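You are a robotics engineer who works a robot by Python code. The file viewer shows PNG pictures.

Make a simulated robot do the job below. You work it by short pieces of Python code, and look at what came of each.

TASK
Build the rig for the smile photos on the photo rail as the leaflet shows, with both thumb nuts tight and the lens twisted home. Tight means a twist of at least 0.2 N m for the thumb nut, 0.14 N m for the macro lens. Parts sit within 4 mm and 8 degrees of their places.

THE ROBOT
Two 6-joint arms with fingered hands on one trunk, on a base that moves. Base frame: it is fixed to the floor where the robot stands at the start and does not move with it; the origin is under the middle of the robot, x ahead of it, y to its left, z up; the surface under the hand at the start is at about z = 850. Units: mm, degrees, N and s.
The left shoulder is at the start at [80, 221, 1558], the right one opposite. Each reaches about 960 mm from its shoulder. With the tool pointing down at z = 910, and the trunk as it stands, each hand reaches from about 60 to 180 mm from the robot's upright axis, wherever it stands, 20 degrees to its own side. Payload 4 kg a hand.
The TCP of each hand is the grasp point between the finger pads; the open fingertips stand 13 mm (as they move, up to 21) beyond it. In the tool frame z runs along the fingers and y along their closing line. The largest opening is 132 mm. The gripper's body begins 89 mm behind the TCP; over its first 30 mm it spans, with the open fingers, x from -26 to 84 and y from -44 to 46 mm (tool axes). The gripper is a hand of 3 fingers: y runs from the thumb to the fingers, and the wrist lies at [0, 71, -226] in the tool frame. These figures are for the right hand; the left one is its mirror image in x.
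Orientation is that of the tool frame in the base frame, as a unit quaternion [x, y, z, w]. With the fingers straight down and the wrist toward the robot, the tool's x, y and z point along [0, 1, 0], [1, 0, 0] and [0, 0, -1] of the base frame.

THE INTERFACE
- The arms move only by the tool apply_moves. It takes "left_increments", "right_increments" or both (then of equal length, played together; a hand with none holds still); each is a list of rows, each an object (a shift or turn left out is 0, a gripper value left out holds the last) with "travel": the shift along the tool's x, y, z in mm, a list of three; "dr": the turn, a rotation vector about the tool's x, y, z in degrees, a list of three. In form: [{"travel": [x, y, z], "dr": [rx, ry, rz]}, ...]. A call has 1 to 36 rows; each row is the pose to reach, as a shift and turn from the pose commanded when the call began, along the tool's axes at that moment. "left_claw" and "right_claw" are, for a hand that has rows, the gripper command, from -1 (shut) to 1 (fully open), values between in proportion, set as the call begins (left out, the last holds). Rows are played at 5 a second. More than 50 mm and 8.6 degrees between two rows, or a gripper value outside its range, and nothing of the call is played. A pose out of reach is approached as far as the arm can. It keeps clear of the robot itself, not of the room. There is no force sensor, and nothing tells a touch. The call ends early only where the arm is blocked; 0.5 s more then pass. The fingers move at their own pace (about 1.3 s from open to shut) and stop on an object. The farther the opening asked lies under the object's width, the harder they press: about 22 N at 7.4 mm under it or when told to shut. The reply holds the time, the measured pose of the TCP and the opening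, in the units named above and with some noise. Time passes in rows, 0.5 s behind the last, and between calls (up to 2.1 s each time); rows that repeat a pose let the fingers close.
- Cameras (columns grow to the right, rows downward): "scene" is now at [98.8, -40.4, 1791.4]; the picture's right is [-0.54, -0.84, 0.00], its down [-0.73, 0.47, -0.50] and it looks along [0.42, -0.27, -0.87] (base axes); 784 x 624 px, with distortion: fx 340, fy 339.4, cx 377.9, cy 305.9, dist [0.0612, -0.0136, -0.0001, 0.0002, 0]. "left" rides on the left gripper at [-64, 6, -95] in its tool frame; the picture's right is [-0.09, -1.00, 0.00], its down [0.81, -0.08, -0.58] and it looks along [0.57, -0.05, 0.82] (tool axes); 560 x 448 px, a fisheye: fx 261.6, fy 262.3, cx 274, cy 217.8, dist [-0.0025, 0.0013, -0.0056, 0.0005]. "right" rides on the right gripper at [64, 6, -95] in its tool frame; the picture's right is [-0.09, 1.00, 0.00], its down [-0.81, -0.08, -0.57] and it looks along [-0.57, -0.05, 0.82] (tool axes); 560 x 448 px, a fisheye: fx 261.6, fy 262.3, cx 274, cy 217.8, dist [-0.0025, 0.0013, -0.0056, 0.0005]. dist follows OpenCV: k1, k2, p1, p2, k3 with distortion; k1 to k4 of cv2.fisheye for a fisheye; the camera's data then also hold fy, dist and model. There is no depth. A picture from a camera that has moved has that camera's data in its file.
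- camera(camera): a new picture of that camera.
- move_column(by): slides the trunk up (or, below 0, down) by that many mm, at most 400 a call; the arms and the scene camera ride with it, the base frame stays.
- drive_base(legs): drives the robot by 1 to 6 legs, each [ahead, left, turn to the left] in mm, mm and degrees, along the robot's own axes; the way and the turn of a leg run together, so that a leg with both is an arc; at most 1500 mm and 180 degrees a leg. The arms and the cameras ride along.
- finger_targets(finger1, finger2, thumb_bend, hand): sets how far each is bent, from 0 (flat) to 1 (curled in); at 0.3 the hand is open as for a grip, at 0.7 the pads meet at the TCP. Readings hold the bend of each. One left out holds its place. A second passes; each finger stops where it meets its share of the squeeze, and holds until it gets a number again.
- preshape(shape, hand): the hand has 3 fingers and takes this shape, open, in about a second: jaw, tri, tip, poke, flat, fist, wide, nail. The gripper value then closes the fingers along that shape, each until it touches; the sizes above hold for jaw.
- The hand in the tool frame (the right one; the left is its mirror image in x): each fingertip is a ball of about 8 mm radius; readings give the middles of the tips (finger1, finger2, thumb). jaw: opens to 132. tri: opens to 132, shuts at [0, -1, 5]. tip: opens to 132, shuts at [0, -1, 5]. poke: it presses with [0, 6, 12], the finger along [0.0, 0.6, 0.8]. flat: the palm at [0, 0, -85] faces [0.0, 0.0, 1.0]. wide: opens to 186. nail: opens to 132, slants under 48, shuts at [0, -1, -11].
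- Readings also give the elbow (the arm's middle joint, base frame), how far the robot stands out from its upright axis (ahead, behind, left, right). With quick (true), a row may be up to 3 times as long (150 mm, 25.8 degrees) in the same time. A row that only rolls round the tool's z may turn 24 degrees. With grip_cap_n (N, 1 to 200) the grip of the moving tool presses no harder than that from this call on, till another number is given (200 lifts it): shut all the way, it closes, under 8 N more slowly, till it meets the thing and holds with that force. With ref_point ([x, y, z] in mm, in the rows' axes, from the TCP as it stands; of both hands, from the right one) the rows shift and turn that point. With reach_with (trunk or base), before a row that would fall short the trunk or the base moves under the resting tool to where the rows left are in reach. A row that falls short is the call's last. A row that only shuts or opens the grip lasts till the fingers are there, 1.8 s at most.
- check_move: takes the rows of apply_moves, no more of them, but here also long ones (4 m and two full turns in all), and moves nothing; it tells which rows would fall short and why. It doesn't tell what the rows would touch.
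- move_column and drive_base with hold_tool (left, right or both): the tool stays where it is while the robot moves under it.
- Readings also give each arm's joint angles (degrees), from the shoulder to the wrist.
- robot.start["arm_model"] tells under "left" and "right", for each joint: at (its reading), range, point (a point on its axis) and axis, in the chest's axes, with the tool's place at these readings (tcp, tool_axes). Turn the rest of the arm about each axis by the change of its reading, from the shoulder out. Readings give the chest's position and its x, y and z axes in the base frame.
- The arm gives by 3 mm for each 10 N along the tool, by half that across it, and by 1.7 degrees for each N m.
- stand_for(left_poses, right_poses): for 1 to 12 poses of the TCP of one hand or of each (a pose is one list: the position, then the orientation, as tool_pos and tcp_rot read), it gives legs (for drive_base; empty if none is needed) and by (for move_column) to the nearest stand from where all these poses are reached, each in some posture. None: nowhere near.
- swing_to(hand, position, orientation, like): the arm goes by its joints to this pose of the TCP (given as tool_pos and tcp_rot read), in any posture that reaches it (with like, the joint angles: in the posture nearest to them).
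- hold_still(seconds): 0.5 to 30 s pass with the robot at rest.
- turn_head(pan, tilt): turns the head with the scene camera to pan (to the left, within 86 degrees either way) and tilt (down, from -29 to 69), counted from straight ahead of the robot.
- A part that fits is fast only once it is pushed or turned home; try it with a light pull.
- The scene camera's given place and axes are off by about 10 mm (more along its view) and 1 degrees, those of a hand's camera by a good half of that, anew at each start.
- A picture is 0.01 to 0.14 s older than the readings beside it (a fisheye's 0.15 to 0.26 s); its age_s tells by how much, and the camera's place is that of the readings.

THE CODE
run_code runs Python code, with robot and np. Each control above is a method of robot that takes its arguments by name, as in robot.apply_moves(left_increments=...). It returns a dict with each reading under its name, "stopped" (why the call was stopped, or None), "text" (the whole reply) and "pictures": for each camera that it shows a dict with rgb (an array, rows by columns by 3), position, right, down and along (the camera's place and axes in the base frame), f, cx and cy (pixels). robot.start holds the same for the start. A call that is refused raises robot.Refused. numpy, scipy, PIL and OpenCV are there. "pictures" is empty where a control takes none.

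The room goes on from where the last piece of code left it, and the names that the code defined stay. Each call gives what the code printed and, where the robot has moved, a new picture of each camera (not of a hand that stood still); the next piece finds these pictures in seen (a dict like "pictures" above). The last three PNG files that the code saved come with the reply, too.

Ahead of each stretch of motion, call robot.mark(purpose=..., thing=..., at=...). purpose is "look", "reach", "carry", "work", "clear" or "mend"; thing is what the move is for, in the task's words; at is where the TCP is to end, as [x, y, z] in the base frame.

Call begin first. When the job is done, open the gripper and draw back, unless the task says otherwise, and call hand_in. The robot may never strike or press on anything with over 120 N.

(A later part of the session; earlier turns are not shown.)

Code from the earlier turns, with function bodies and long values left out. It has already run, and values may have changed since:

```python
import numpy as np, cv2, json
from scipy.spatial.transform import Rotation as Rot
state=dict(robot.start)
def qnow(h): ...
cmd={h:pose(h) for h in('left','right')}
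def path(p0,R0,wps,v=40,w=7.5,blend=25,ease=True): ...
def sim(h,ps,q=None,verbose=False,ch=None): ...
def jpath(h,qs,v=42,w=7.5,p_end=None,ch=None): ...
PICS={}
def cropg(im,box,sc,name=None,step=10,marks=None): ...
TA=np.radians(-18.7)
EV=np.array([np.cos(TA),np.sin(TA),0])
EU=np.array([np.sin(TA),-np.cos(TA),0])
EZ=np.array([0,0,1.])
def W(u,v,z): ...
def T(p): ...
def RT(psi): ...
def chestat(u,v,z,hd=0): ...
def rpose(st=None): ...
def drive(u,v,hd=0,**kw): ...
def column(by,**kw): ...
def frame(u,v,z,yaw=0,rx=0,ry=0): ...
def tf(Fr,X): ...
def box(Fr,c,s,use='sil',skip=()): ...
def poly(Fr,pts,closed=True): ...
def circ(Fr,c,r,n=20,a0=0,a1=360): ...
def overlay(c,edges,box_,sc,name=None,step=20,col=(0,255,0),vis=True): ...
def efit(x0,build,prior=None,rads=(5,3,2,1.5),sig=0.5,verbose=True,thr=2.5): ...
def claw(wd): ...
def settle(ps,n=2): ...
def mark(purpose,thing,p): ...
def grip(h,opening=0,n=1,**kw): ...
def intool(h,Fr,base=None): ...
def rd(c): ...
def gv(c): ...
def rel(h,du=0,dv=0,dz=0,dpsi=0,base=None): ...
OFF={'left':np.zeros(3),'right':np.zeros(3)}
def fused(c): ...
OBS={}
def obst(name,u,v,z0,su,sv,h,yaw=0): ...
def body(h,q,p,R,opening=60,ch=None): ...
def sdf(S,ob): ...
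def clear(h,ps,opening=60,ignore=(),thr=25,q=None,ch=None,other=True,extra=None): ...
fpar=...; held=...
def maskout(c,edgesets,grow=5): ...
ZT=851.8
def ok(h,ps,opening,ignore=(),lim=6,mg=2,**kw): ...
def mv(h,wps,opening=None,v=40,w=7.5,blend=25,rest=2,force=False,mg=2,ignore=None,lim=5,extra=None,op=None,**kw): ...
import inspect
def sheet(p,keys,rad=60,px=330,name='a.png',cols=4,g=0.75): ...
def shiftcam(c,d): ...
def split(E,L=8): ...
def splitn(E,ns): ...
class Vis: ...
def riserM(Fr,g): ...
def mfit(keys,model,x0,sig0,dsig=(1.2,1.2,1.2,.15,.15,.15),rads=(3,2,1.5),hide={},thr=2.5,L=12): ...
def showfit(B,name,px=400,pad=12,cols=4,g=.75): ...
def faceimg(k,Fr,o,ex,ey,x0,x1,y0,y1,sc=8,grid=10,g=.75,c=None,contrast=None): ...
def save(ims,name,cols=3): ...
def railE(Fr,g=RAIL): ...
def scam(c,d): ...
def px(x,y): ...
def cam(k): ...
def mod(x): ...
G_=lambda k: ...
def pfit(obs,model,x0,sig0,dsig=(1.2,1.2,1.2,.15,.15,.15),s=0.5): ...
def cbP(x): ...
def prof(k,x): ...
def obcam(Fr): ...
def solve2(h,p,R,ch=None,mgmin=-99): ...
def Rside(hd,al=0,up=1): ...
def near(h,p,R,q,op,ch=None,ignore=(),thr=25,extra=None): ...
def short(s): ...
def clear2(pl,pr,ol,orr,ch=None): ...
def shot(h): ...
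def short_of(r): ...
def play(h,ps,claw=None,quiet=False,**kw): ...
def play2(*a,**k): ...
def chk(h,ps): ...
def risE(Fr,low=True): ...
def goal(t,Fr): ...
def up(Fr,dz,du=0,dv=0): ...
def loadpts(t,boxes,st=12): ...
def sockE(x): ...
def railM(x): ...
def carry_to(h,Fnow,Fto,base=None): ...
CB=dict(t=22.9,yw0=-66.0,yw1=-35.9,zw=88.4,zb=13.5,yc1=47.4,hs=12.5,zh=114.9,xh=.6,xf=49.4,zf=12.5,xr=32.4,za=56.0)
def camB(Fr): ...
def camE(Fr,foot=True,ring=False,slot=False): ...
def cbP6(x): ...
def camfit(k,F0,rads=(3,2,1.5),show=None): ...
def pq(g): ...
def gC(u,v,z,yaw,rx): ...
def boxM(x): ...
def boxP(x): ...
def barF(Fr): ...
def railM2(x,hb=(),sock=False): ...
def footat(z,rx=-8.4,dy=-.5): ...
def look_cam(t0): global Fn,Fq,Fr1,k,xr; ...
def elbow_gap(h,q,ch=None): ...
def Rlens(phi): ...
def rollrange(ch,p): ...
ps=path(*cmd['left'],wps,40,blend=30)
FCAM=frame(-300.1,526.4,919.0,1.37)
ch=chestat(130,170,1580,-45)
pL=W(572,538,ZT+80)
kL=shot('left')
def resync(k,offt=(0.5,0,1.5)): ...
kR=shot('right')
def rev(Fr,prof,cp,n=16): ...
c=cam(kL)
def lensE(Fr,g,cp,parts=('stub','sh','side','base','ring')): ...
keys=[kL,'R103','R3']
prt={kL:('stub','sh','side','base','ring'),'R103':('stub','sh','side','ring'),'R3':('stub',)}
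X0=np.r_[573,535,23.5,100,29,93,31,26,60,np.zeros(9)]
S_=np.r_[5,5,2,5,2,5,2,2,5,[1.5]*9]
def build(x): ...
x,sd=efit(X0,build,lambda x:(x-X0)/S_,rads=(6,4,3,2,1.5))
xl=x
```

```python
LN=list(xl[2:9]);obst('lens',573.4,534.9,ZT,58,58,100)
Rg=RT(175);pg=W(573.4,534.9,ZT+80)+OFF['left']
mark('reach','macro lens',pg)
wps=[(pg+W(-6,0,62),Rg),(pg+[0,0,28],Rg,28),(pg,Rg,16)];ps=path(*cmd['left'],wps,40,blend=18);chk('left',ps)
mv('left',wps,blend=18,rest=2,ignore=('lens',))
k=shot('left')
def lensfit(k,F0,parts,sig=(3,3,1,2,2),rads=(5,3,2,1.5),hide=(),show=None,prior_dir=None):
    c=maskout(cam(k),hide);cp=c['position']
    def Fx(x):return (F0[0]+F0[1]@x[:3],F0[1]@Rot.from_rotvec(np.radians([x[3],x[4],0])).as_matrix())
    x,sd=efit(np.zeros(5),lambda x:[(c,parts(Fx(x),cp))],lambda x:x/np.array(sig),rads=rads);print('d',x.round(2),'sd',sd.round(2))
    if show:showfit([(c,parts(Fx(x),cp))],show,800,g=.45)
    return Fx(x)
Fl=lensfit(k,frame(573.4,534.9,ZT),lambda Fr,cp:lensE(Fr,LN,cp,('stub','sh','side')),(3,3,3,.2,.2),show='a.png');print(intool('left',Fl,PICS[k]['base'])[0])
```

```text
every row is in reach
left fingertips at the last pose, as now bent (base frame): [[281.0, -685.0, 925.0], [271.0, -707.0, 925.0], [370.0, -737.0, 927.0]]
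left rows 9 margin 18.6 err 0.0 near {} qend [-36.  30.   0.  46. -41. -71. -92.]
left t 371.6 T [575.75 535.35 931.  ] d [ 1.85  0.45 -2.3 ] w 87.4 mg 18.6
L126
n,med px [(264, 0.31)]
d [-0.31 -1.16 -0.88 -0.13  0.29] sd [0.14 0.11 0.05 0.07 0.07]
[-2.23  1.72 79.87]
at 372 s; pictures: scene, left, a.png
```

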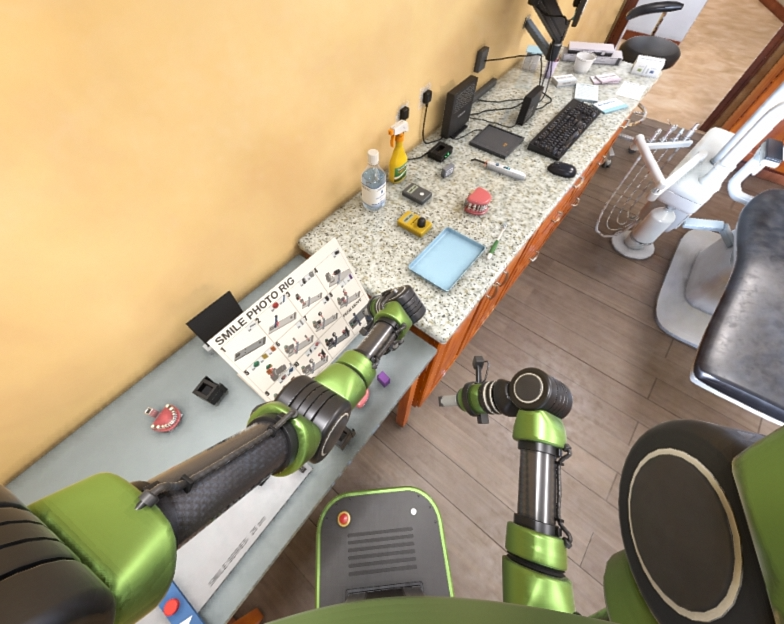

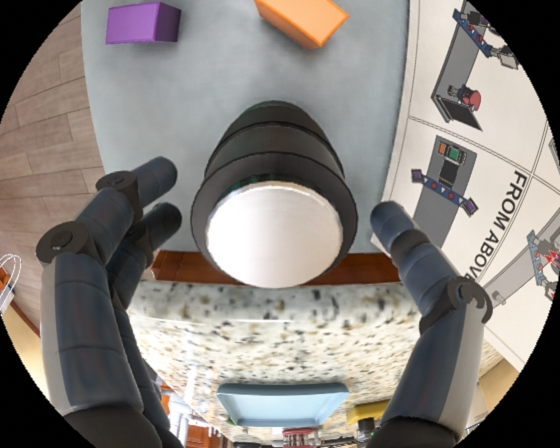

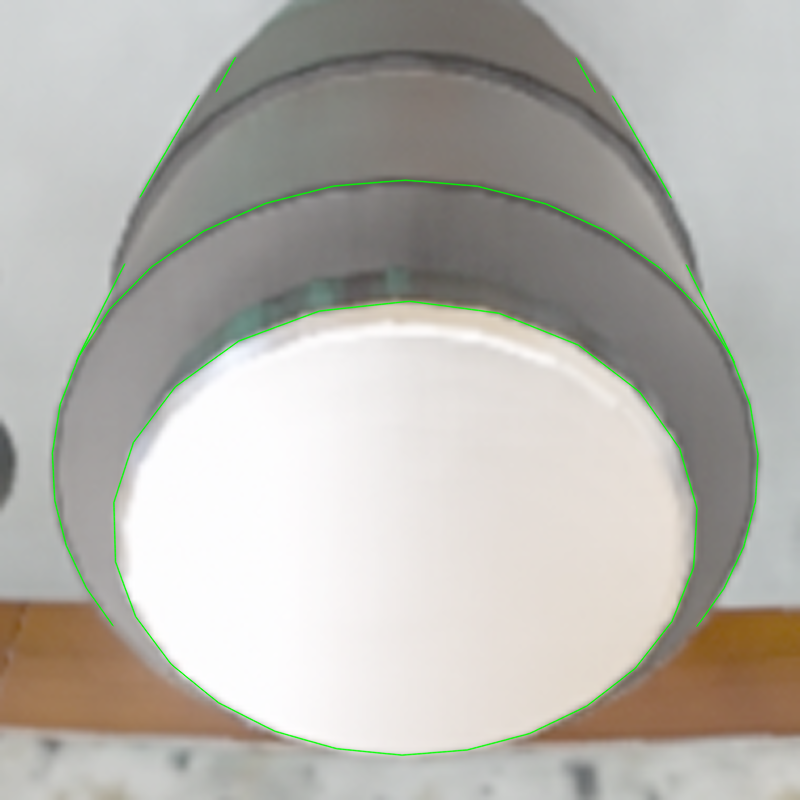

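```python
kpre=k
p,R=cmd['left'];play('left',[(p+R@np.array([-2.2,.8,0]),R)]*5,-1,grip_cap_n=200);print(state['left_fingertips'])
k=shot('left')
Fl=lensfit(k,Fl,lambda Fr,cp:lensE(Fr,LN,cp,('stub','sh','ring')),(3,3,3,1,1),show='a.png');tL=intool('left',Fl,PICS[k]['base']);print(tL[0],tL[1][:,2])
```

```text
left t 373.2 pos [ 323.4 -716.8  930.9] d_cmd [ 0.59 -4.04 -2.4 ] rot_err [ 0.28 -0.23 -0.13] w 56.2 stopped None q [-35.8  29.8   0.   46.9 -41.5 -71.2 -91.7]
[[-12.9, 37.2, 6.2], [11.6, 35.9, 6.0], [-0.2, -37.0, 4.1]]
L127
n,med px [(216, 0.35)]
d [ 0.13  0.14  1.21 -0.08  0.32] sd [0.14 0.19 0.06 0.12 0.07]
[-1.85  1.96 78.98] [ 0.01 -0.01 -1.  ]
at 373 s; pictures: scene, left, a.png
```

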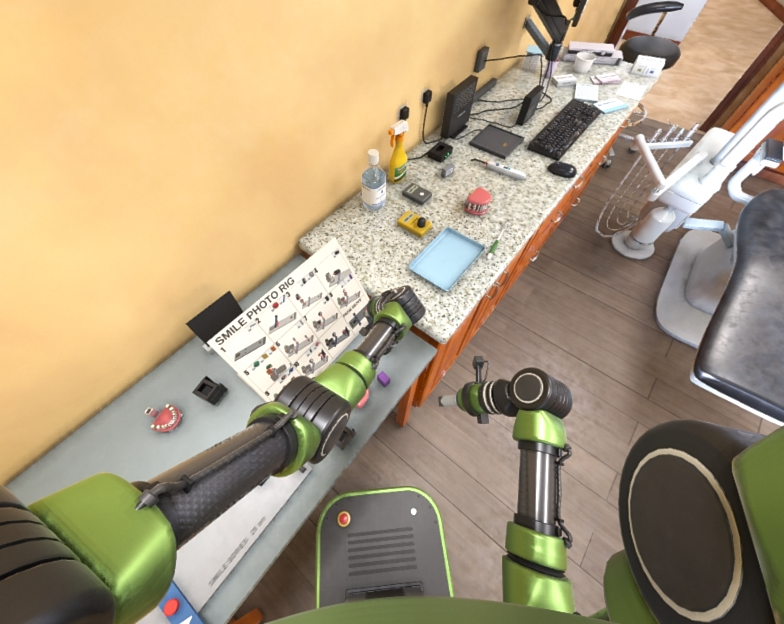

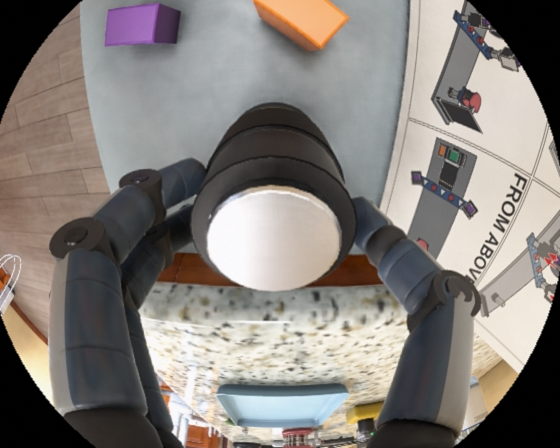

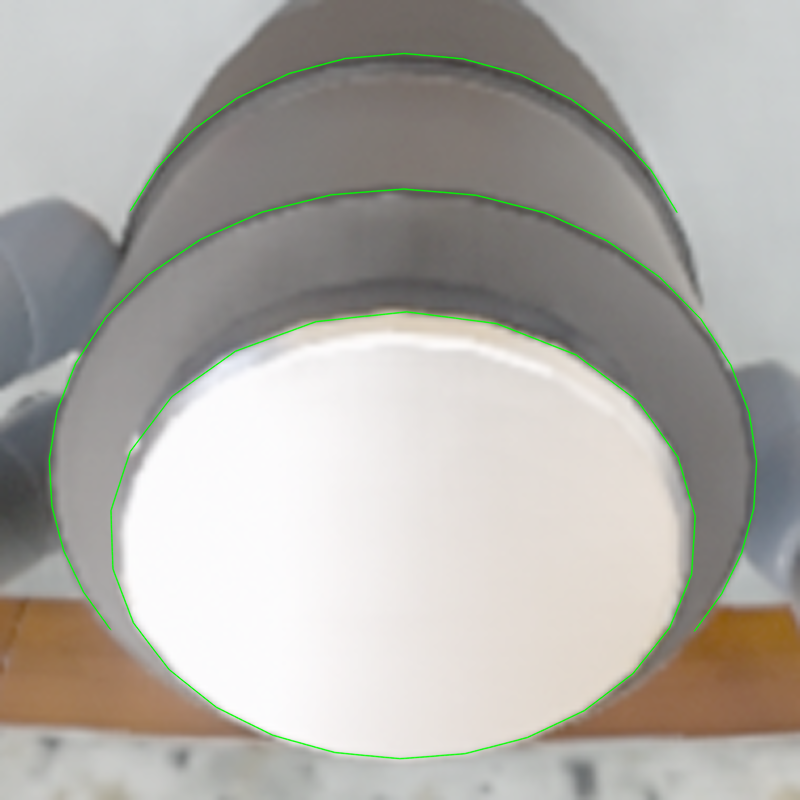

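```python
del OBS['lens']
def Rax(z,phi):
    z=z/np.linalg.norm(z);upv=EZ-z*(z@EZ);upv/=np.linalg.norm(upv);far=EV-z*(z@EV)-upv*(upv@EV);far/=np.linalg.norm(far);y=np.cos(np.radians(phi))*upv+np.sin(np.radians(phi))*far;return np.stack([np.cross(y,z),y,z],1)
for zc in(1580,1520):
  ch=chestat(16,162,zc,.5)
  for pt in((-30,560,1100),(-30,560,1180),(0,620,1120)):
    for dn_ in(0,20):
        z=EU*np.cos(np.radians(dn_))-EZ*np.sin(np.radians(dn_));o=[]
        for phi in(0,-25):
            s=[q for q in solve2('left',W(*pt),Rax(z,phi),ch) if q[5]<0];o.append((short(s),int(elbow_gap('left',s[0],ch))) if s else None)
        for phi in(0,-30):
            s=[q for q in solve2('right',W(*pt)+z*32,Rax(-z,phi),ch) if q[5]<0];o.append((short(s),int(elbow_gap('right',s[0],ch))) if s else None)
        print(zc,pt,dn_,o)
```

```text
1580 (-30, 560, 1100) 0 [([[9, -9, 99, 50, -98, -95]], 40), ([[10, -13, 102, 54, -82, -116]], 35), ([[-1, -10, 101, 50, -89, -88]], 42), ([[-1, -15, 103, 54, -69, -114]], 43)]
1580 (-30, 560, 1100) 20 [([[2, -9, 112, 31, -102, -86]], 42), ([[3, -14, 115, 32, -85, -106]], 40), ([[0, -7, 81, 71, -85, -104]], 42), ([[0, -11, 84, 80, -67, -131]], 42)]
1580 (-30, 560, 1180) 0 [([[9, -9, 113, 52, -106, -85]], 40), ([[10, -13, 116, 53, -90, -106]], 35), ([[-1, -10, 114, 51, -98, -78]], 42), ([[-1, -15, 117, 51, -77, -103]], 43)]
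1580 (-30, 560, 1180) 20 [([[2, -6, 123, 33, -114, -78]], 43), ([[3, -11, 127, 33, -97, -99]], 41), ([[0, -10, 98, 70, -89, -91]], 42), ([[0, -15, 101, 75, -70, -117]], 42)]
1580 (0, 620, 1120) 0 [([[3, 0, 94, 50, -95, -89]], 47), ([[3, -5, 98, 53, -79, -109]], 43), ([[4, -1, 95, 50, -95, -89]], 46), ([[4, -6, 99, 54, -76, -114]], 42)]
1580 (0, 620, 1120) 20 [([[-3, 0, 106, 31, -103, -80]], 46), ([[-3, -4, 110, 31, -86, -99]], 43), ([[5, 2, 76, 70, -90, -103]], 50), ([[5, -3, 80, 78, -72, -128]], 44)]
1520 (-30, 560, 1100) 0 [([[9, -9, 110, 51, -104, -87]], 40), ([[10, -14, 113, 53, -88, -108]], 34), ([[-1, -10, 111, 50, -96, -81]], 42), ([[-1, -16, 114, 51, -75, -106]], 43)]
1520 (-30, 560, 1100) 20 [([[2, -7, 120, 32, -111, -80]], 42), ([[3, -12, 124, 32, -94, -101]], 41), ([[0, -9, 94, 70, -88, -94]], 42), ([[0, -14, 97, 76, -69, -121]], 42)]
1520 (-30, 560, 1180) 0 [([[9, -6, 121, 55, -112, -76]], 42), ([[10, -11, 124, 54, -96, -97]], 37), ([[-1, -8, 122, 52, -104, -70]], 42), ([[-1, -14, 126, 49, -84, -95]], 43)]
1520 (-30, 560, 1180) 20 [None, ([[3, -7, 134, 34, -107, -92]], 42), ([[0, -10, 109, 70, -93, -82]], 42), ([[0, -16, 112, 72, -72, -107]], 42)]
1520 (0, 620, 1120) 0 [([[3, 0, 104, 51, -101, -81]], 48), ([[3, -5, 108, 52, -85, -101]], 44), ([[4, -1, 104, 51, -101, -81]], 46), ([[4, -6, 109, 52, -82, -106]], 42)]
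1520 (0, 620, 1120) 20 [([[-3, 3, 113, 32, -111, -74]], 48), ([[-3, -2, 118, 31, -95, -94]], 44), ([[5, -1, 89, 70, -94, -93]], 47), ([[5, -6, 93, 75, -75, -118]], 42)]
at 373 s; pictures: none, as the robot has not moved
```

```python
def via_base(g,u,v,hd):
    """the pose to take now, so that after a drive to (u,v,hd) the hand is at g"""
    p0,R0_=rpose();R1=Rot.from_euler('z',hd+np.degrees(TA),degrees=True).as_matrix();D=R0_@R1.T;return (p0+D@(g[0]-W(u,v,0)),D@g[1])
gc=via_base((W(-20,585,1090),RT(-100)),16,162,.5);print(T(gc[0]))
exL=loadpts(tL,[([0,0,50],[62,62,100])])
mark('carry','macro lens',W(-30,570,1100))
wps=[rel('left',-2,-2,75)+(22,),gc];ps=path(*cmd['left'],wps,34,blend=30);chk('left',ps)
mv('left',wps,v=34,blend=30,rest=0,ignore=('table',),extra=exL)
drive(16,162,.5)
kL=shot('left');kR=shot('right');resync(kL);resync(kR)
Fl=lensfit(kL,held(kL,tL),lambda Fr,cp:lensE(Fr,LN,cp,('stub','sh','ring')),(3,3,3,1,1));tL=intool('left',Fl,PICS[kL]['base']);print(tL[0],tL[1][:,2])
```

```text
[ 406.48  486.76 1090.  ]
left hand would fall short: row 9, 10, 11 (row 9: joint 5 at its end (1 is at the shoulder); short by 9.0 mm and 2.0 degrees; no clear posture reaches the last pose from here; it does with the base -200.0 mm ahead and 0.0 to the left; it does with the tool turned by [-29.0, -8.0, 0.0] degrees about the base axes; with reach_with the robot looks for a place from which the rows are in reach)
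left fingertips at the last pose, as now bent (base frame): [[292.0, -540.0, 1082.0], [299.0, -563.0, 1082.0], [366.0, -533.0, 1084.0]]
left rows 11 margin 0.0 err 56.3 near {} qend [ -38.    8.    0.  106.  -44. -115.  -85.]
Traceback (most recent call last):
  File "code188", line 8, in <module>
    mv('left',wps,v=34,blend=30,rest=0,ignore=('table',),extra=exL)
    ~~^^^^^^^^^^^^^^^^^^^^^^^^^^^^^^^^^^^^^^^^^^^^^^^^^^^^^^^^^^^^^
  File "code99", line 8, in mv
    if (m<mg or e>1 or bad) and not force:raise RuntimeError('not moved: margin %s err %s'%(m,e))
                                          ^^^^^^^^^^^^^^^^^^^^^^^^^^^^^^^^^^^^^^^^^^^^^^^^^^^^^^^
RuntimeError: not moved: margin 0.0 err 56.3
at 373 s; pictures: scene
```

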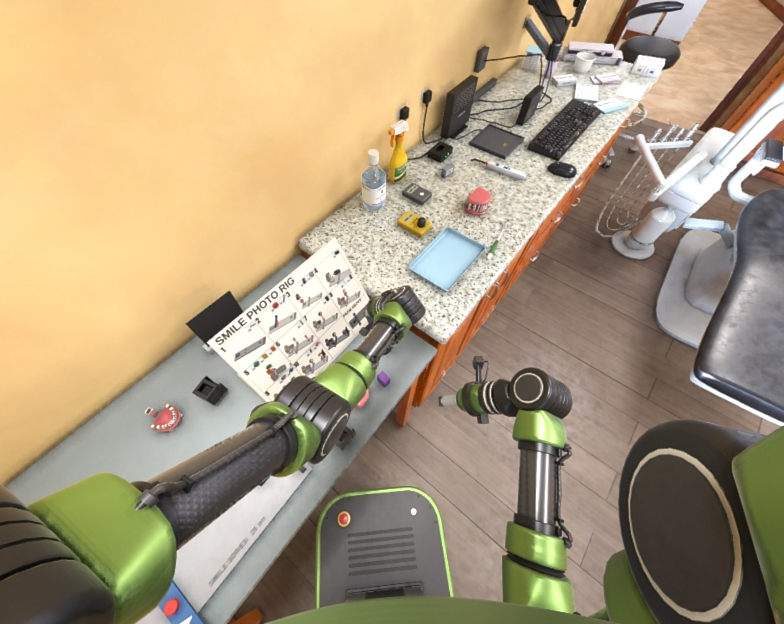

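```python
z=EU*np.cos(np.radians(55))-EZ*np.sin(np.radians(55));Rc=Rax(z,-25)
gc=via_base((W(-25,575,1070),Rc),16,162,.5)
wps=[rel('left',-2,-2,75)+(22,),gc];ps=path(*cmd['left'],wps,34,blend=30);t_=chk('left',ps);assert 'every row' in t_
mv('left',wps,v=34,blend=30,rest=0,ignore=('table',),extra=exL)
drive(16,162,.5)
kL=shot('left');kR=shot('right');resync(kL);resync(kR)
Fl=lensfit(kL,held(kL,tL),lambda Fr,cp:lensE(Fr,LN,cp,('stub','sh','ring')),(3,3,3,1,1));tL=intool('left',Fl,PICS[kL]['base']);print(tL[0],tL[1][:,2])
```

```text
every row is in reach
left fingertips at the last pose, as now bent (base frame): [[295.0, -519.0, 1079.0], [298.0, -542.0, 1085.0], [360.0, -535.0, 1045.0]]
left rows 11 margin 18.0 err 0.0 near {} qend [-19.  -7.   0. 119.  -7. -97. -93.]
left t 376.0 T [ 398.62  483.53 1065.8 ] d [ 2.81  0.08 -4.2 ] w 53.2 mg 18.0
ok [149.7, -65.0, -18.0] [ 13.57 162.64   0.  ]
left t 378.7 pos [ 555.  -161.8 1066.4] d_cmd [ 0.63 -4.63 -3.6 ] rot_err [ 0.23 -0.17  0.13] w 53.2 stopped None q [-20.   -7.6   0.  118.4  -7.5 -96.3 -92.4]
right t 378.7 pos [ 399.  -382.2 1024.5] d_cmd [-0.04 -3.95 -1.6 ] rot_err [-0.    0.06  0.37] w 87.4 stopped None q [ 18.7 -27.8   0.  126.5  41.3 -95.6  74.8]
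L128
R129
n,med px [(210, 0.28)]
d [-1.15  0.68  0.24  1.09  0.47] sd [0.11 0.19 0.06 0.13 0.07]
[-3.05  1.38 78.74] [ 0.02  0.01 -1.  ]
at 379 s; pictures: scene, right, left
```

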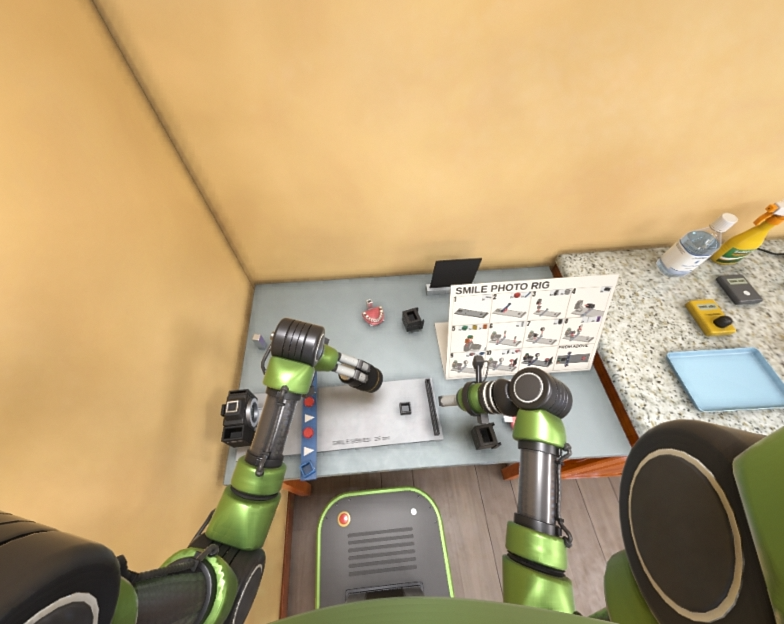

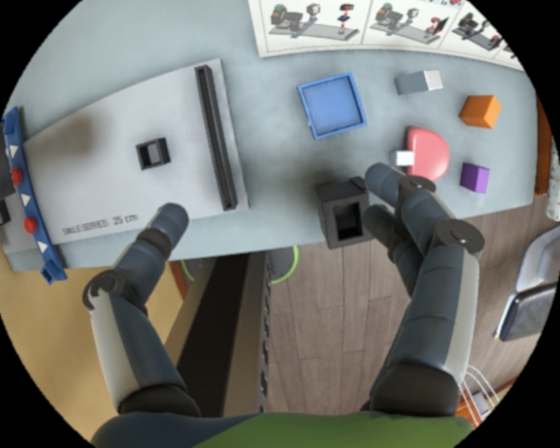

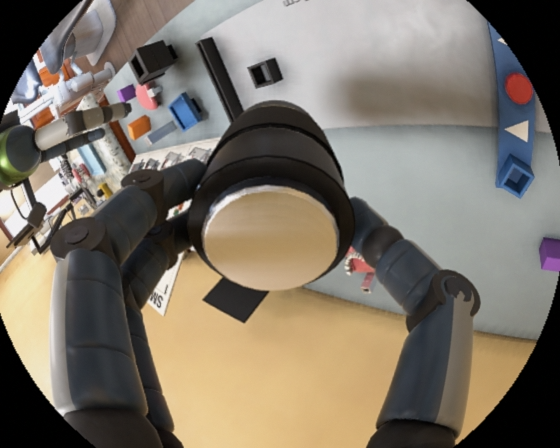

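```python
RHl=Rax(EU,-10);pHl=W(-40,565,1115);Fh=(pHl+RHl@tL[0],RHl@tL[1]);print(T(Fh[0]),T(Fh[1][:,2]))
RHr=Rax(Fh[1][:,2],-30);ppre=Fh[0]-Fh[1][:,2]*35
s=[q for q in solve2('right',ppre,RHr) if q[5]<0];print(short(s));q0=qnow('right');qm=(q0+s[0])/2+[0,4,0,-4,0,0,0]
pr=jpath('right',[q0,qm,s[0]],w=8,p_end=(ppre,RHr));print([tuple(T(p).round().astype(int).tolist()) for p,_ in pr][::2])
pl=path(*cmd['left'],[(pHl,RHl)],w=4.5)
clear('right',pr,90,other=False);clear('left',pl,56,other=False,extra=exL);clear2(pl,pr,56,90)
n=max(len(pl),len(pr));pl_=pl+[pl[-1]]*(n-len(pl));qr=sim('right',pr)[1]
print([int(min(sdf(S,((a[0]+a[1]@(tL[0]+tL[1]@np.array([0,0,50.])),a[1]@tL[1]),np.array([32,32,50.]))).min() for S in body('right',q,*b,90))) for a,b,q in zip(pl_,pr,qr)])
play2(pl,pr,check=True,pad=True);
```

```text
[  38.74  561.76 1115.83] [-1.    0.01  0.02]
[[14, -15, 105, 56, -82, -120]]
[(234, 507, 1026), (230, 544, 1028), (222, 580, 1035), (209, 610, 1046), (193, 632, 1061), (175, 646, 1077), (155, 651, 1092), (135, 647, 1106), (117, 637, 1117), (101, 622, 1124), (89, 604, 1127), (80, 584, 1124), (74, 564, 1117)]
right rows 26 margin 19.2 err 0.0 near {} qend [  14.  -15.    0.  105.   56.  -82. -120.]
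left rows 15 margin 18.7 err 0.0 near {} qend [  10.   -9.    0.  102.   51.  -94. -102.]
arm gap 89 at 25
[132, 125, 118, 113, 109, 107, 105, 105, 106, 103, 100, 94, 89, 83, 77, 69, 62, 56, 49, 43, 37, 33, 29, 27, 25, 23]
L [18.7  0. ] R [19.2  0. ] 26
right hand would fall short: row 24, 25, 26 (row 24: joint 6 at its end (1 is at the shoulder); short by 4.0 mm and 104.0 degrees; another posture of the arm reaches the last pose; with reach_with the robot looks for a place from which the rows are in reach)
left fingertips at the last pose, as now bent (base frame): [[529.0, -142.0, 1146.0], [551.0, -150.0, 1150.0], [552.0, -148.0, 1080.0]]
right fingertips at the last pose, as now bent (base frame): [[476.0, -233.0, 1151.0], [495.0, -241.0, 1164.0], [535.0, -254.0, 1068.0]]
at 379 s; pictures: scene
```

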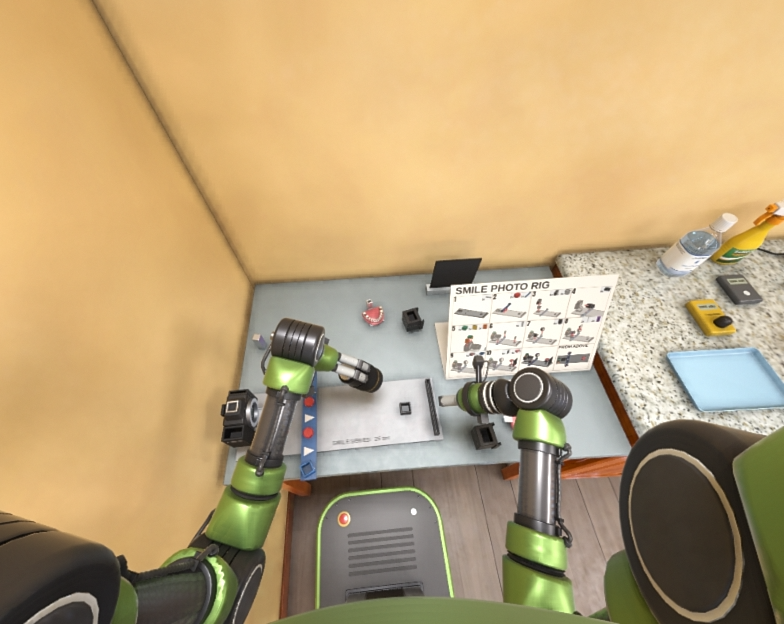

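```python
def rows_of(h,ps):
    p0,R0=cmd[h];rows=[];prev=np.zeros(3)
    for p,R in ps:
        v=Rot.from_matrix(R0.T@R).as_rotvec(degrees=True);n=np.linalg.norm(v)
        if n>1e-6:
            w=v-360*v/n
            if np.linalg.norm(w-prev)<np.linalg.norm(v-prev):v=w
        prev=v;rows.append({'travel':[round(float(a),2) for a in R0.T@(p-p0)],'dr':[round(float(a),3) for a in v]})
    return rows
print([round(np.linalg.norm(r_['dr'])) for r_ in rows_of('right',pr)])
play2(pl,pr,check=True,pad=True);
```

```text
[3, 10, 18, 25, 33, 41, 49, 57, 65, 73, 80, 88, 96, 104, 112, 120, 128, 135, 143, 151, 159, 167, 174, 182, 189, 192]
L [18.7  0. ] R [19.2  0. ] 26
every row is in reach
left fingertips at the last pose, as now bent (base frame): [[529.0, -142.0, 1146.0], [551.0, -150.0, 1150.0], [552.0, -148.0, 1080.0]]
right fingertips at the last pose, as now bent (base frame): [[476.0, -233.0, 1151.0], [495.0, -241.0, 1164.0], [535.0, -254.0, 1068.0]]
at 379 s; pictures: scene
```

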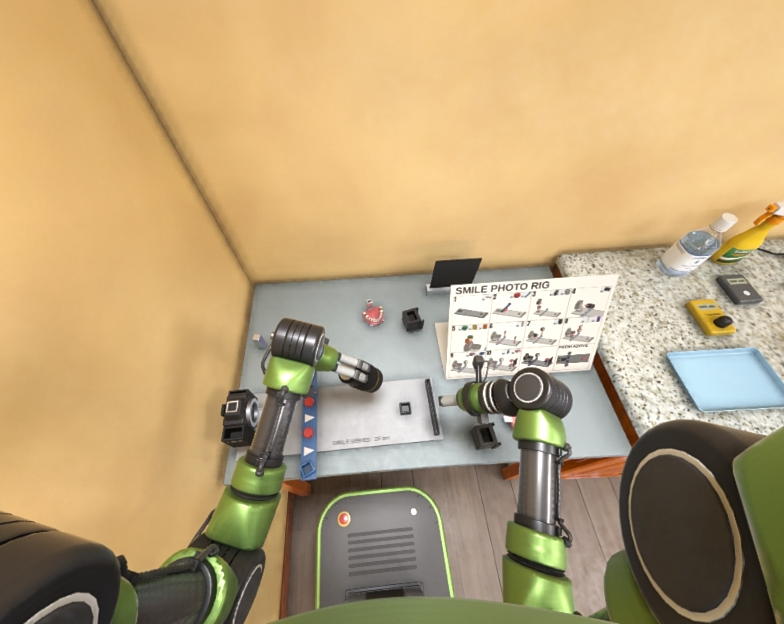

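```python
mark('reach','macro lens',Fh[0]+Fh[1][:,2]*42)
play2(settle(pl,0),settle(pr,2),None,claw(88),pad=True)
kL=shot('left');kR=shot('right');print(state['left_fingertips'])
Fl=lensfit(kL,held(kL,tL),lambda Fr,cp:lensE(Fr,LN,cp,('stub','sh','ring')),(3,3,3,2,2));tL=intool('left',Fl,PICS[kL]['base']);print(tL[0],tL[1][:,2],T(Fl[0]),T(Fl[1][:,2]))
```

```text
left t 384.4 pos [ 548.1 -143.3 1113.2] d_cmd [ 0.1  -0.04 -1.8 ] rot_err [-0.19 -0.16  0.06] w 53.0 stopped None q [  10.1  -10.     0.   103.    51.   -93.9 -102.5]
right t 384.4 pos [ 507.4 -250.3 1112. ] d_cmd [-0.58 -0.52 -3.28] rot_err [ 0.06 -0.22 -0.19] w 87.4 stopped None q [  14.1  -15.3    0.   105.5   56.8  -81.4 -120.9]
L130
R131
[[-12.6, 35.3, 4.2], [12.6, 34.3, 4.9], [0.0, -34.1, 2.9]]
n,med px [(206, 0.22)]
d [-0.61  0.72  0.14  0.14  0.26] sd [0.11 0.18 0.06 0.11 0.06]
[-3.72  0.72 78.58] [ 0.02  0.01 -1.  ] [  38.02  561.19 1113.72] [-1.    0.02  0.02]
at 384 s; pictures: scene, right, left
```

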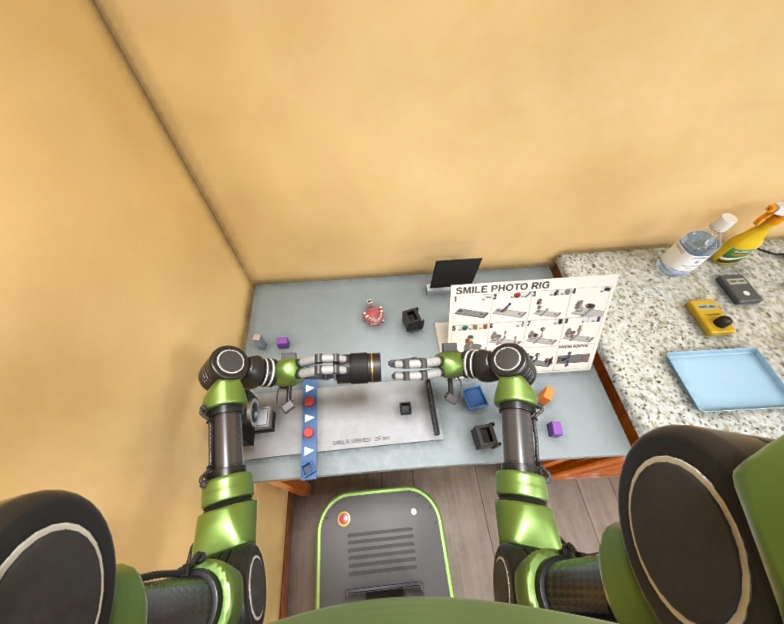

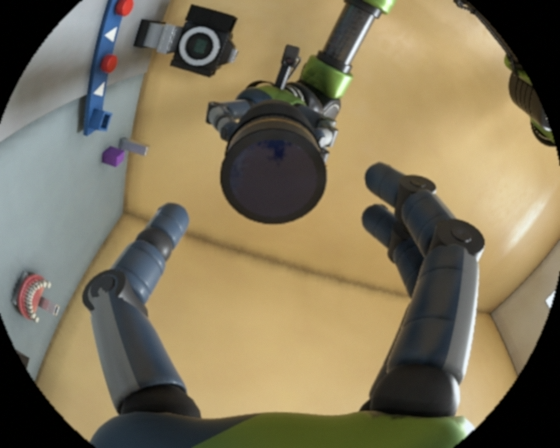

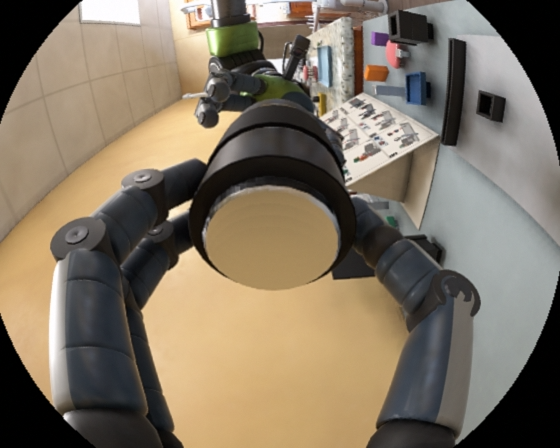

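```python
def lensF(Fr,cp,parts=('front','side','gold')):
    """the lens seen from its front end"""
    rs,H,rb,zb,rf,z1,z2=LN;l=Fr[1].T@(cp-Fr[0]);d=np.hypot(l[0],l[1]);a=np.degrees(np.arctan2(l[1],l[0]));b=np.degrees(np.arccos(min(rb/d,1)));E=[]
    if 'front' in parts:E+=circ(Fr,[0,0,0],rb,24,a+b,a+360-b)
    if 'side' in parts:E+=rev(Fr,[(rb,1,14)],cp)
    if 'side2' in parts:E+=rev(Fr,[(rf,30,62)],cp)
    if 'rear' in parts:E+=circ(Fr,[0,0,zb],rb,10,a-b*.75,a+b*.75)
    return E
Fr_=lensfit(kR,Fl,lambda Fr,cp:lensF(Fr,cp,('front','side')),(3,3,3,.5,.5),show='a.png');print(intool('right',Fr_,PICS[kR]['base']))
```

```text
n,med px [(78, 0.07)]
d [-0.63  1.14 -2.33  0.1  -0.07] sd [0.19 0.09 0.22 0.34 0.42]
(array([ 0.97, -0.49, 33.16]), array([[-0.91,  0.42, -0.  ],
       [-0.42, -0.91,  0.  ],
       [-0.  ,  0.  ,  1.  ]]))
at 384 s; pictures: a.png
```

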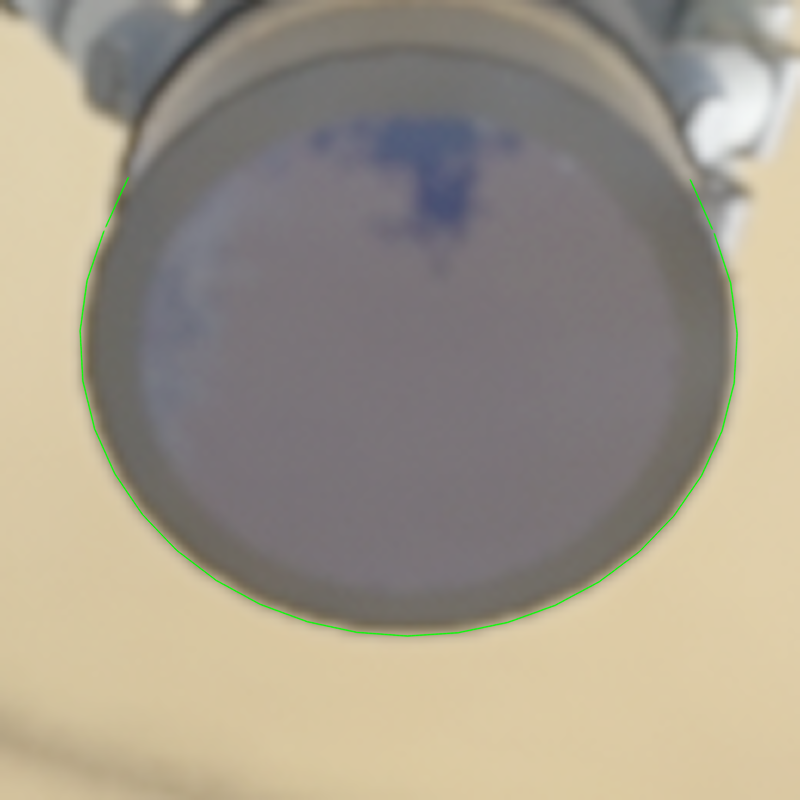

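```python
p,R=cmd['right'];mv('right',[(p+R@np.array([.8,-1.3,72]),R)],v=24,rest=1)
grip('right',0,4,grip_cap_n=200)
kR=shot('right');kL=shot('left')
```

```text
right t 385.8 T [   0.49  563.72 1113.3 ] d [-1.23  1.47 -1.59] w 87.4 mg 34.1
right t 387.8 pos [ 533.6 -181.  1112.9] d_cmd [ 1.59  0.89 -1.99] rot_err [ 0.16  0.02 -0.09] w 57.5 stopped None q [  -1.   -16.1    0.   106.1   54.5  -68.8 -112.2]
   T [   0.37  563.46 1112.9 ] tips [[11.7, 37.4, 5.5], [-11.9, 38.0, 5.1], [0.2, -35.6, 3.1]]
R132
L133
at 388 s; pictures: scene, right
```

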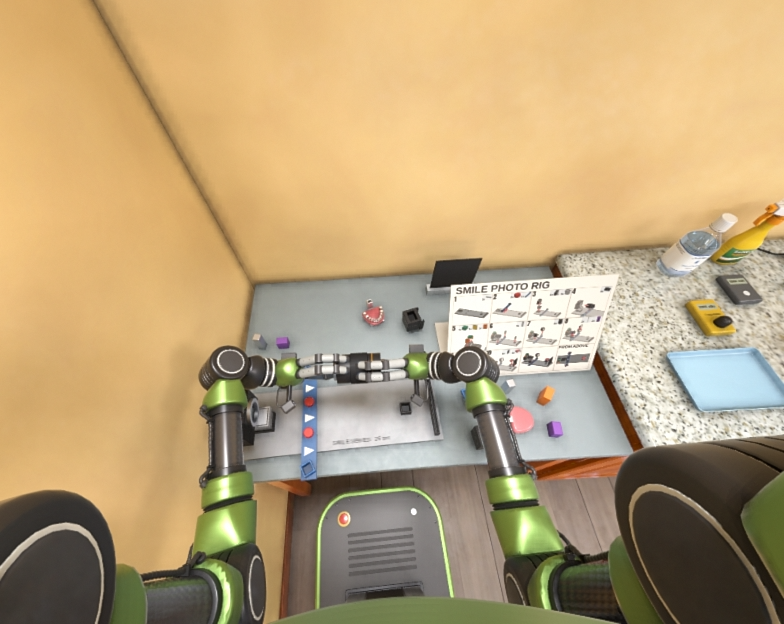

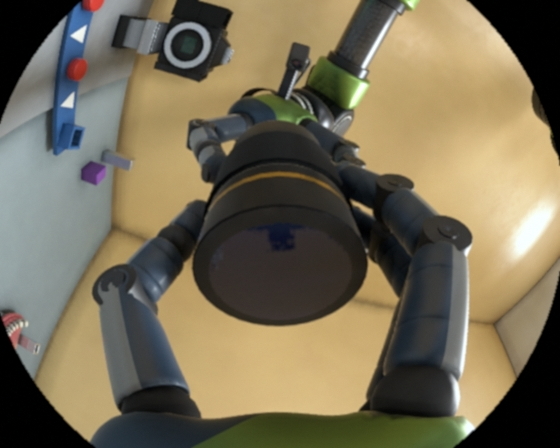

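```python
Fr_=lensfit(kR,Fr_,lambda Fr,cp:lensF(Fr,cp,('front','side')),(3,3,3,1,1));tLr=intool('right',Fr_,PICS[kR]['base']);print(tLr[0],tLr[1][:,2])
exLr=loadpts(tLr,[([0,0,50],[60,60,100])])
AXC=tf(FCAM,np.array([32.4,0,56.]));ax=FCAM[1][:,0];pW=tf(FCAM,np.array([0,-50,80.]));RW=RT(-88.6)
pL0,RL0=cmd['left']
pl=[cmd['left']]*2+path(*cmd['left'],[(pL0-RL0[:,2]*40,RL0,20),(pW+[0,0,95],RW)],v=40,w=8,blend=15)
pre=AXC+ax*(61+45)+[0,0,60]
pr=[cmd['right']]*8+path(*cmd['right'],[(pre,Rlens(-45))],v=22)
clear('left',pl,74,other=False);clear('right',pr,60,other=False,extra=exLr);clear2(pl,pr,74,60)
n=max(len(pl),len(pr));pl=pl+[pl[-1]]*(n-len(pl));pr=pr+[pr[-1]]*(n-len(pr));ql=sim('left',pl)[1]
print([int(min(sdf(S,((b[0]+b[1]@(tLr[0]+tLr[1]@np.array([0,0,50.])),b[1]@tLr[1]),np.array([31,31,50.]))).min() for S in body('left',q,*a,80))) for a,b,q in zip(pl,pr,ql)])
play2(pl,pr,check=True,pad=True);
```

```text
n,med px [(73, 0.04)]
d [ 0.91 -0.86  0.18 -0.2  -0.04] sd [0.62 0.21 0.17 0.29 0.53]
[  0.25   1.97 -40.15] [ 0. -0.  1.]
left rows 17 margin 2.8 err 0.0 near {('wallL', 'arm'): (-5, 6), ('wallL', 'fin'): (10, 16)} qend [   4.  -19.    0.  134.  -42. -106. -109.]
right rows 18 margin 41.0 err 0.0 near {} qend [ -34.  -10.    0.   87.   57.  -27. -118.]
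arm gap 17 at 0
[5, 5, 5, 5, 15, 26, 37, 50, 57, 54, 50, 47, 45, 45, 45, 44, 38, 35]
L [2.8 0. ] R [41.  0.] 18
every row is in reach
left fingertips at the last pose, as now bent (base frame): [[525.0, 100.0, 1087.0], [548.0, 94.0, 1087.0], [557.0, 163.0, 1089.0]]
right fingertips at the last pose, as now bent (base frame): [[523.0, -2.0, 1050.0], [539.0, -7.0, 1068.0], [580.0, -22.0, 1007.0]]
at 388 s; pictures: scene
```

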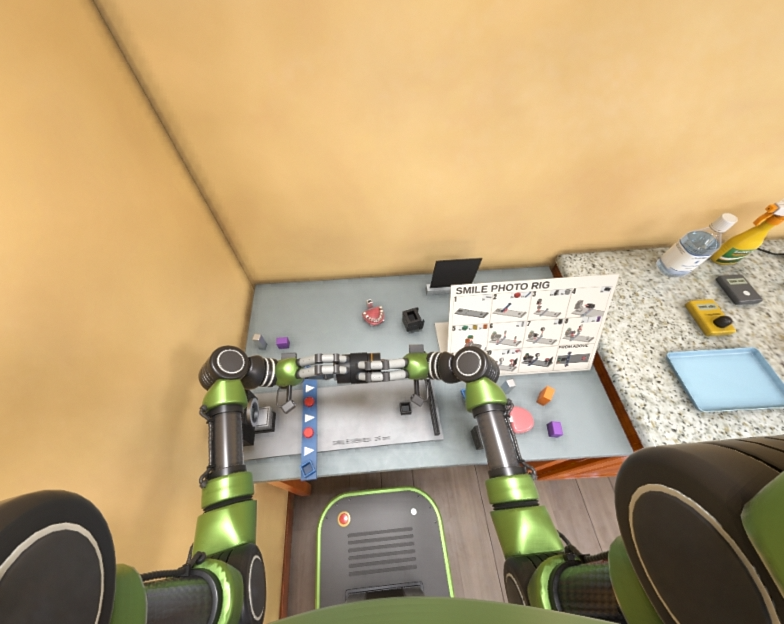

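```python
gW=(pW+[0,0,92],RW);q0=qnow('left');q1=[q for q in solve2('left',*gW) if q[5]<0][0];qm=(q0+q1)/2+[0,0,0,1,0,4,0]
pl=[cmd['left']]*5+jpath('left',[q0,qm,q1],w=7.5,p_end=gW)
pR0,RR0=cmd['right'];back=(pR0-RR0[:,2]*50,RR0)
pr=[cmd['right']]*3+path(*cmd['right'],[back],v=20);pr+=[pr[-1]]*2+path(*back,[(pre,Rlens(-45))],v=20)
clear('left',pl,74,other=False);clear('right',pr,60,other=False,extra=exLr);clear2(pl,pr,74,60)
n=max(len(pl),len(pr));pl=pl+[pl[-1]]*(n-len(pl));pr=pr+[pr[-1]]*(n-len(pr));ql=sim('left',pl)[1]
print([int(min(sdf(S,((b[0]+b[1]@(tLr[0]+tLr[1]@np.array([0,0,50.])),b[1]@tLr[1]),np.array([31,31,50.]))).min() for S in body('left',q,*a,80))) for a,b,q in zip(pl,pr,ql)])
print([tuple(T(p).round().astype(int).tolist()) for p,_ in pl][::2])
play2(pl,pr,check=True,pad=True);
```

```text
left rows 19 margin 9.0 err 0.0 near {('camtop', 'fin'): (-1, 14), ('camring', 'fin'): (17, 14), ('camera', 'fin'): (21, 14), ('wallL', 'fin'): (10, 18)} qend [   4.  -19.    0.  133.  -42. -106. -109.]
right rows 22 margin 36.8 err 0.0 near {} qend [ -34.  -10.    0.   87.   57.  -27. -118.]
arm gap 17 at 0
[5, 5, 5, 5, 5, 14, 21, 26, 36, 42, 41, 42, 45, 50, 54, 59, 64, 69, 62, 48, 37, 33]
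[(-40, 565, 1115), (-40, 565, 1115), (-40, 565, 1115), (-50, 560, 1095), (-77, 553, 1067), (-116, 546, 1049), (-165, 538, 1043), (-218, 521, 1050), (-270, 496, 1072), (-299, 476, 1091), (-299, 476, 1091)]
L [9. 0.] R [36.8  0. ] 22
every row is in reach
left fingertips at the last pose, as now bent (base frame): [[525.0, 100.0, 1084.0], [548.0, 94.0, 1084.0], [557.0, 163.0, 1086.0]]
right fingertips at the last pose, as now bent (base frame): [[523.0, -2.0, 1050.0], [539.0, -7.0, 1068.0], [580.0, -22.0, 1007.0]]
at 388 s; pictures: scene
```

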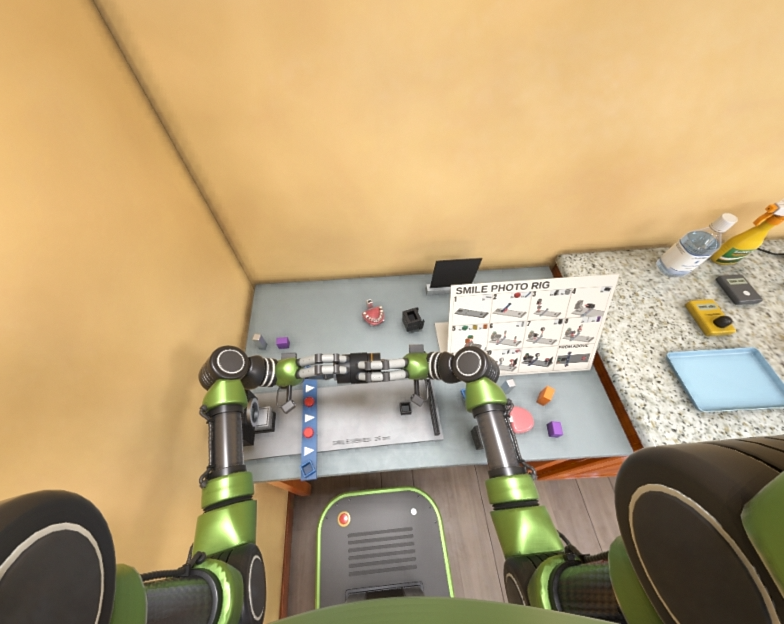

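```python
qm=(q0+q1)/2+[0,-2,0,10,0,-1,0]
pl=[cmd['left']]*6+jpath('left',[q0,qm,q1],w=7.5,p_end=gW)
pr=[cmd['right']]*3+path(*cmd['right'],[back],v=20);pr+=[pr[-1]]*3+path(*back,[(pre,Rlens(-45))],v=20)
assert ok('left',pl,82,other=False,lim=8,mg=4) and ok('right',pr,60,other=False,extra=exLr);clear2(pl,pr,82,60)
n=max(len(pl),len(pr));pl=pl+[pl[-1]]*(n-len(pl));pr=pr+[pr[-1]]*(n-len(pr));ql=sim('left',pl)[1]
g_=[int(min(sdf(S,((b[0]+b[1]@(tLr[0]+tLr[1]@np.array([0,0,50.])),b[1]@tLr[1]),np.array([31,31,50.]))).min() for S in body('left',q,*a,82))) for a,b,q in zip(pl,pr,ql)];print(g_);assert min(g_)>4
mark('carry','macro lens',AXC+ax*54)
play2(pl,pr,claw(82),None,pad=True)
column(-58)
kL=shot('left');kR=shot('right');print(state['right_fingertips'])
```

```text
left rows 20 margin 9.0 err 0.0 near {('camtop', 'fin'): (18, 16), ('wallL', 'fin'): (10, 19)} qend [   4.  -19.    0.  133.  -42. -106. -109.]
right rows 23 margin 36.8 err 0.0 near {} qend [ -34.  -10.    0.   87.   57.  -27. -118.]
arm gap 18 at 0
[6, 6, 6, 6, 6, 17, 22, 22, 25, 33, 38, 37, 37, 40, 45, 50, 56, 63, 68, 61, 48, 36, 32]
left t 394.5 pos [ 547.6  131.9 1087.5] d_cmd [ 0.5   1.52 -3.5 ] rot_err [-0.13 -0.1  -0.31] w 80.4 stopped None q [   4.9  -19.9    0.   133.2  -41.3 -104.7 -108.5]
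right t 394.5 pos [ 554.8  -17.  1030.3] d_cmd [ 1.2  -0.37 -4.7 ] rot_err [-0.24 -0.06 -0.19] w 57.5 stopped None q [ -34.9  -10.4    0.    86.1   56.9  -26.3 -118.5]
left t 395.9 pos [ 549.2  131.1 1031.2] d_cmd [ 2.1   0.72 -1.8 ] rot_err [-0.13 -0.1  -0.31] w 80.4 stopped None q [   4.7  -19.8    0.   133.3  -41.4 -104.9 -108.5]
right t 395.9 pos [554.2 -16.9 974.5] d_cmd [ 0.6  -0.27 -2.5 ] rot_err [-0.24 -0.06 -0.19] w 57.5 stopped None q [ -35.   -10.4    0.    86.3   56.6  -26.4 -118.2]
chest [152.7, -68.7, 1520.3] [-774.0, 66.0]
L134
R135
[[11.7, 37.4, 5.5], [-11.9, 38.0, 5.1], [0.2, -35.6, 3.1]]
at 396 s; pictures: scene, right, left
```

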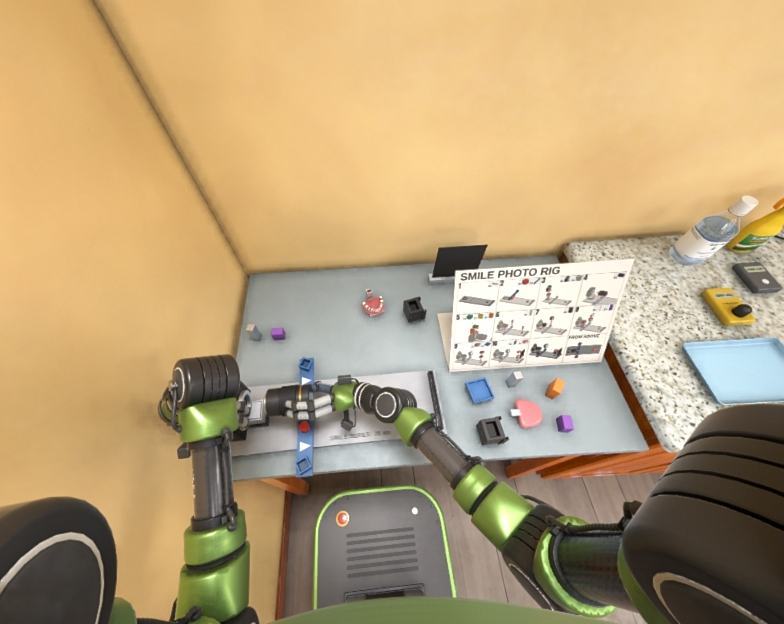

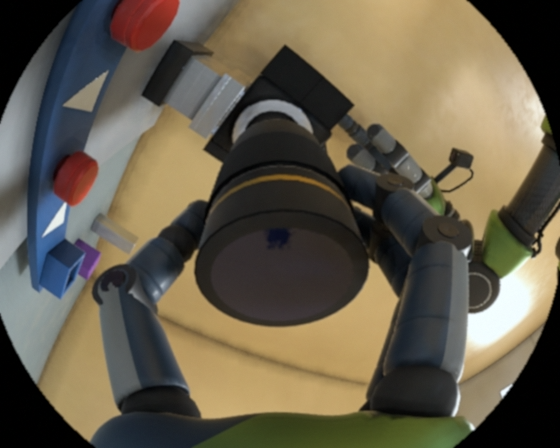

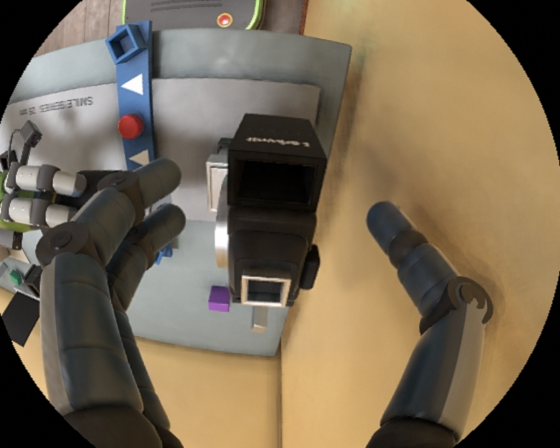

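```python
def ringF(Fr):return (tf(Fr,np.array([CB['xr'],0,CB['za']])),Fr[1]@np.array([[0,0,1],[1,0,0],[0,1,0.]]))
def camM(x,hb=(),foot=True):
    Fr=frame(*x);E,Bx=camE(Fr,foot=False);return E,Bx+list(hb)
xcl,B=mfit([kL],camM,fpar(FCAM),[4,4,4,1,.3,.3],dsig=(),rads=(6,4,2,1.5));showfit(B,'a.png',700,g=.5)
Fr_=lensfit(kR,held(kR,tLr),lambda Fr,cp:lensF(Fr,cp,('front','side')),(2,2,2,1,1));print(intool('right',Fr_,PICS[kR]['base'])[0],T(Fr_[0]),T(Fr_[1][:,2]))
c=cam(kR);c2=dict(c,rgb=(255*(c['rgb']/255.)**.45).astype(np.uint8));Fq_=ringF(FCAM)
E=circ(Fq_,[0,0,0],33.3,40)+circ(Fq_,[0,0,0],24,40)+sum([box(*b,'all') for b in camB(FCAM)[:3]],[])
save([overlay(c2,E+circ(Fr_,[0,0,94],30.7,40)+circ(Fr_,[0,0,64],32.5,40)+circ(Fr_,[0,0,100],24,40),(190,35,370,200),4.4,None,step=1000),cropg(c2['rgb'],(190,35,370,200),4.4)],'b.png')
```

```text
n,med px [(133, 0.25)]
x [-300.69  526.28  918.47    1.93   -0.05    0.04]
sd [0.25 0.11 0.19 0.13 0.12 0.13]
n,med px [(74, 0.04)]
d [ 1.05 -0.96 -0.19 -0.71 -0.88] sd [0.54 0.15 0.16 0.24 0.47]
[ -1.11   2.39 -40.35] [-121.97  530.44  977.38] [-1.   -0.03 -0.02]
at 396 s; pictures: a.png, b.png
```

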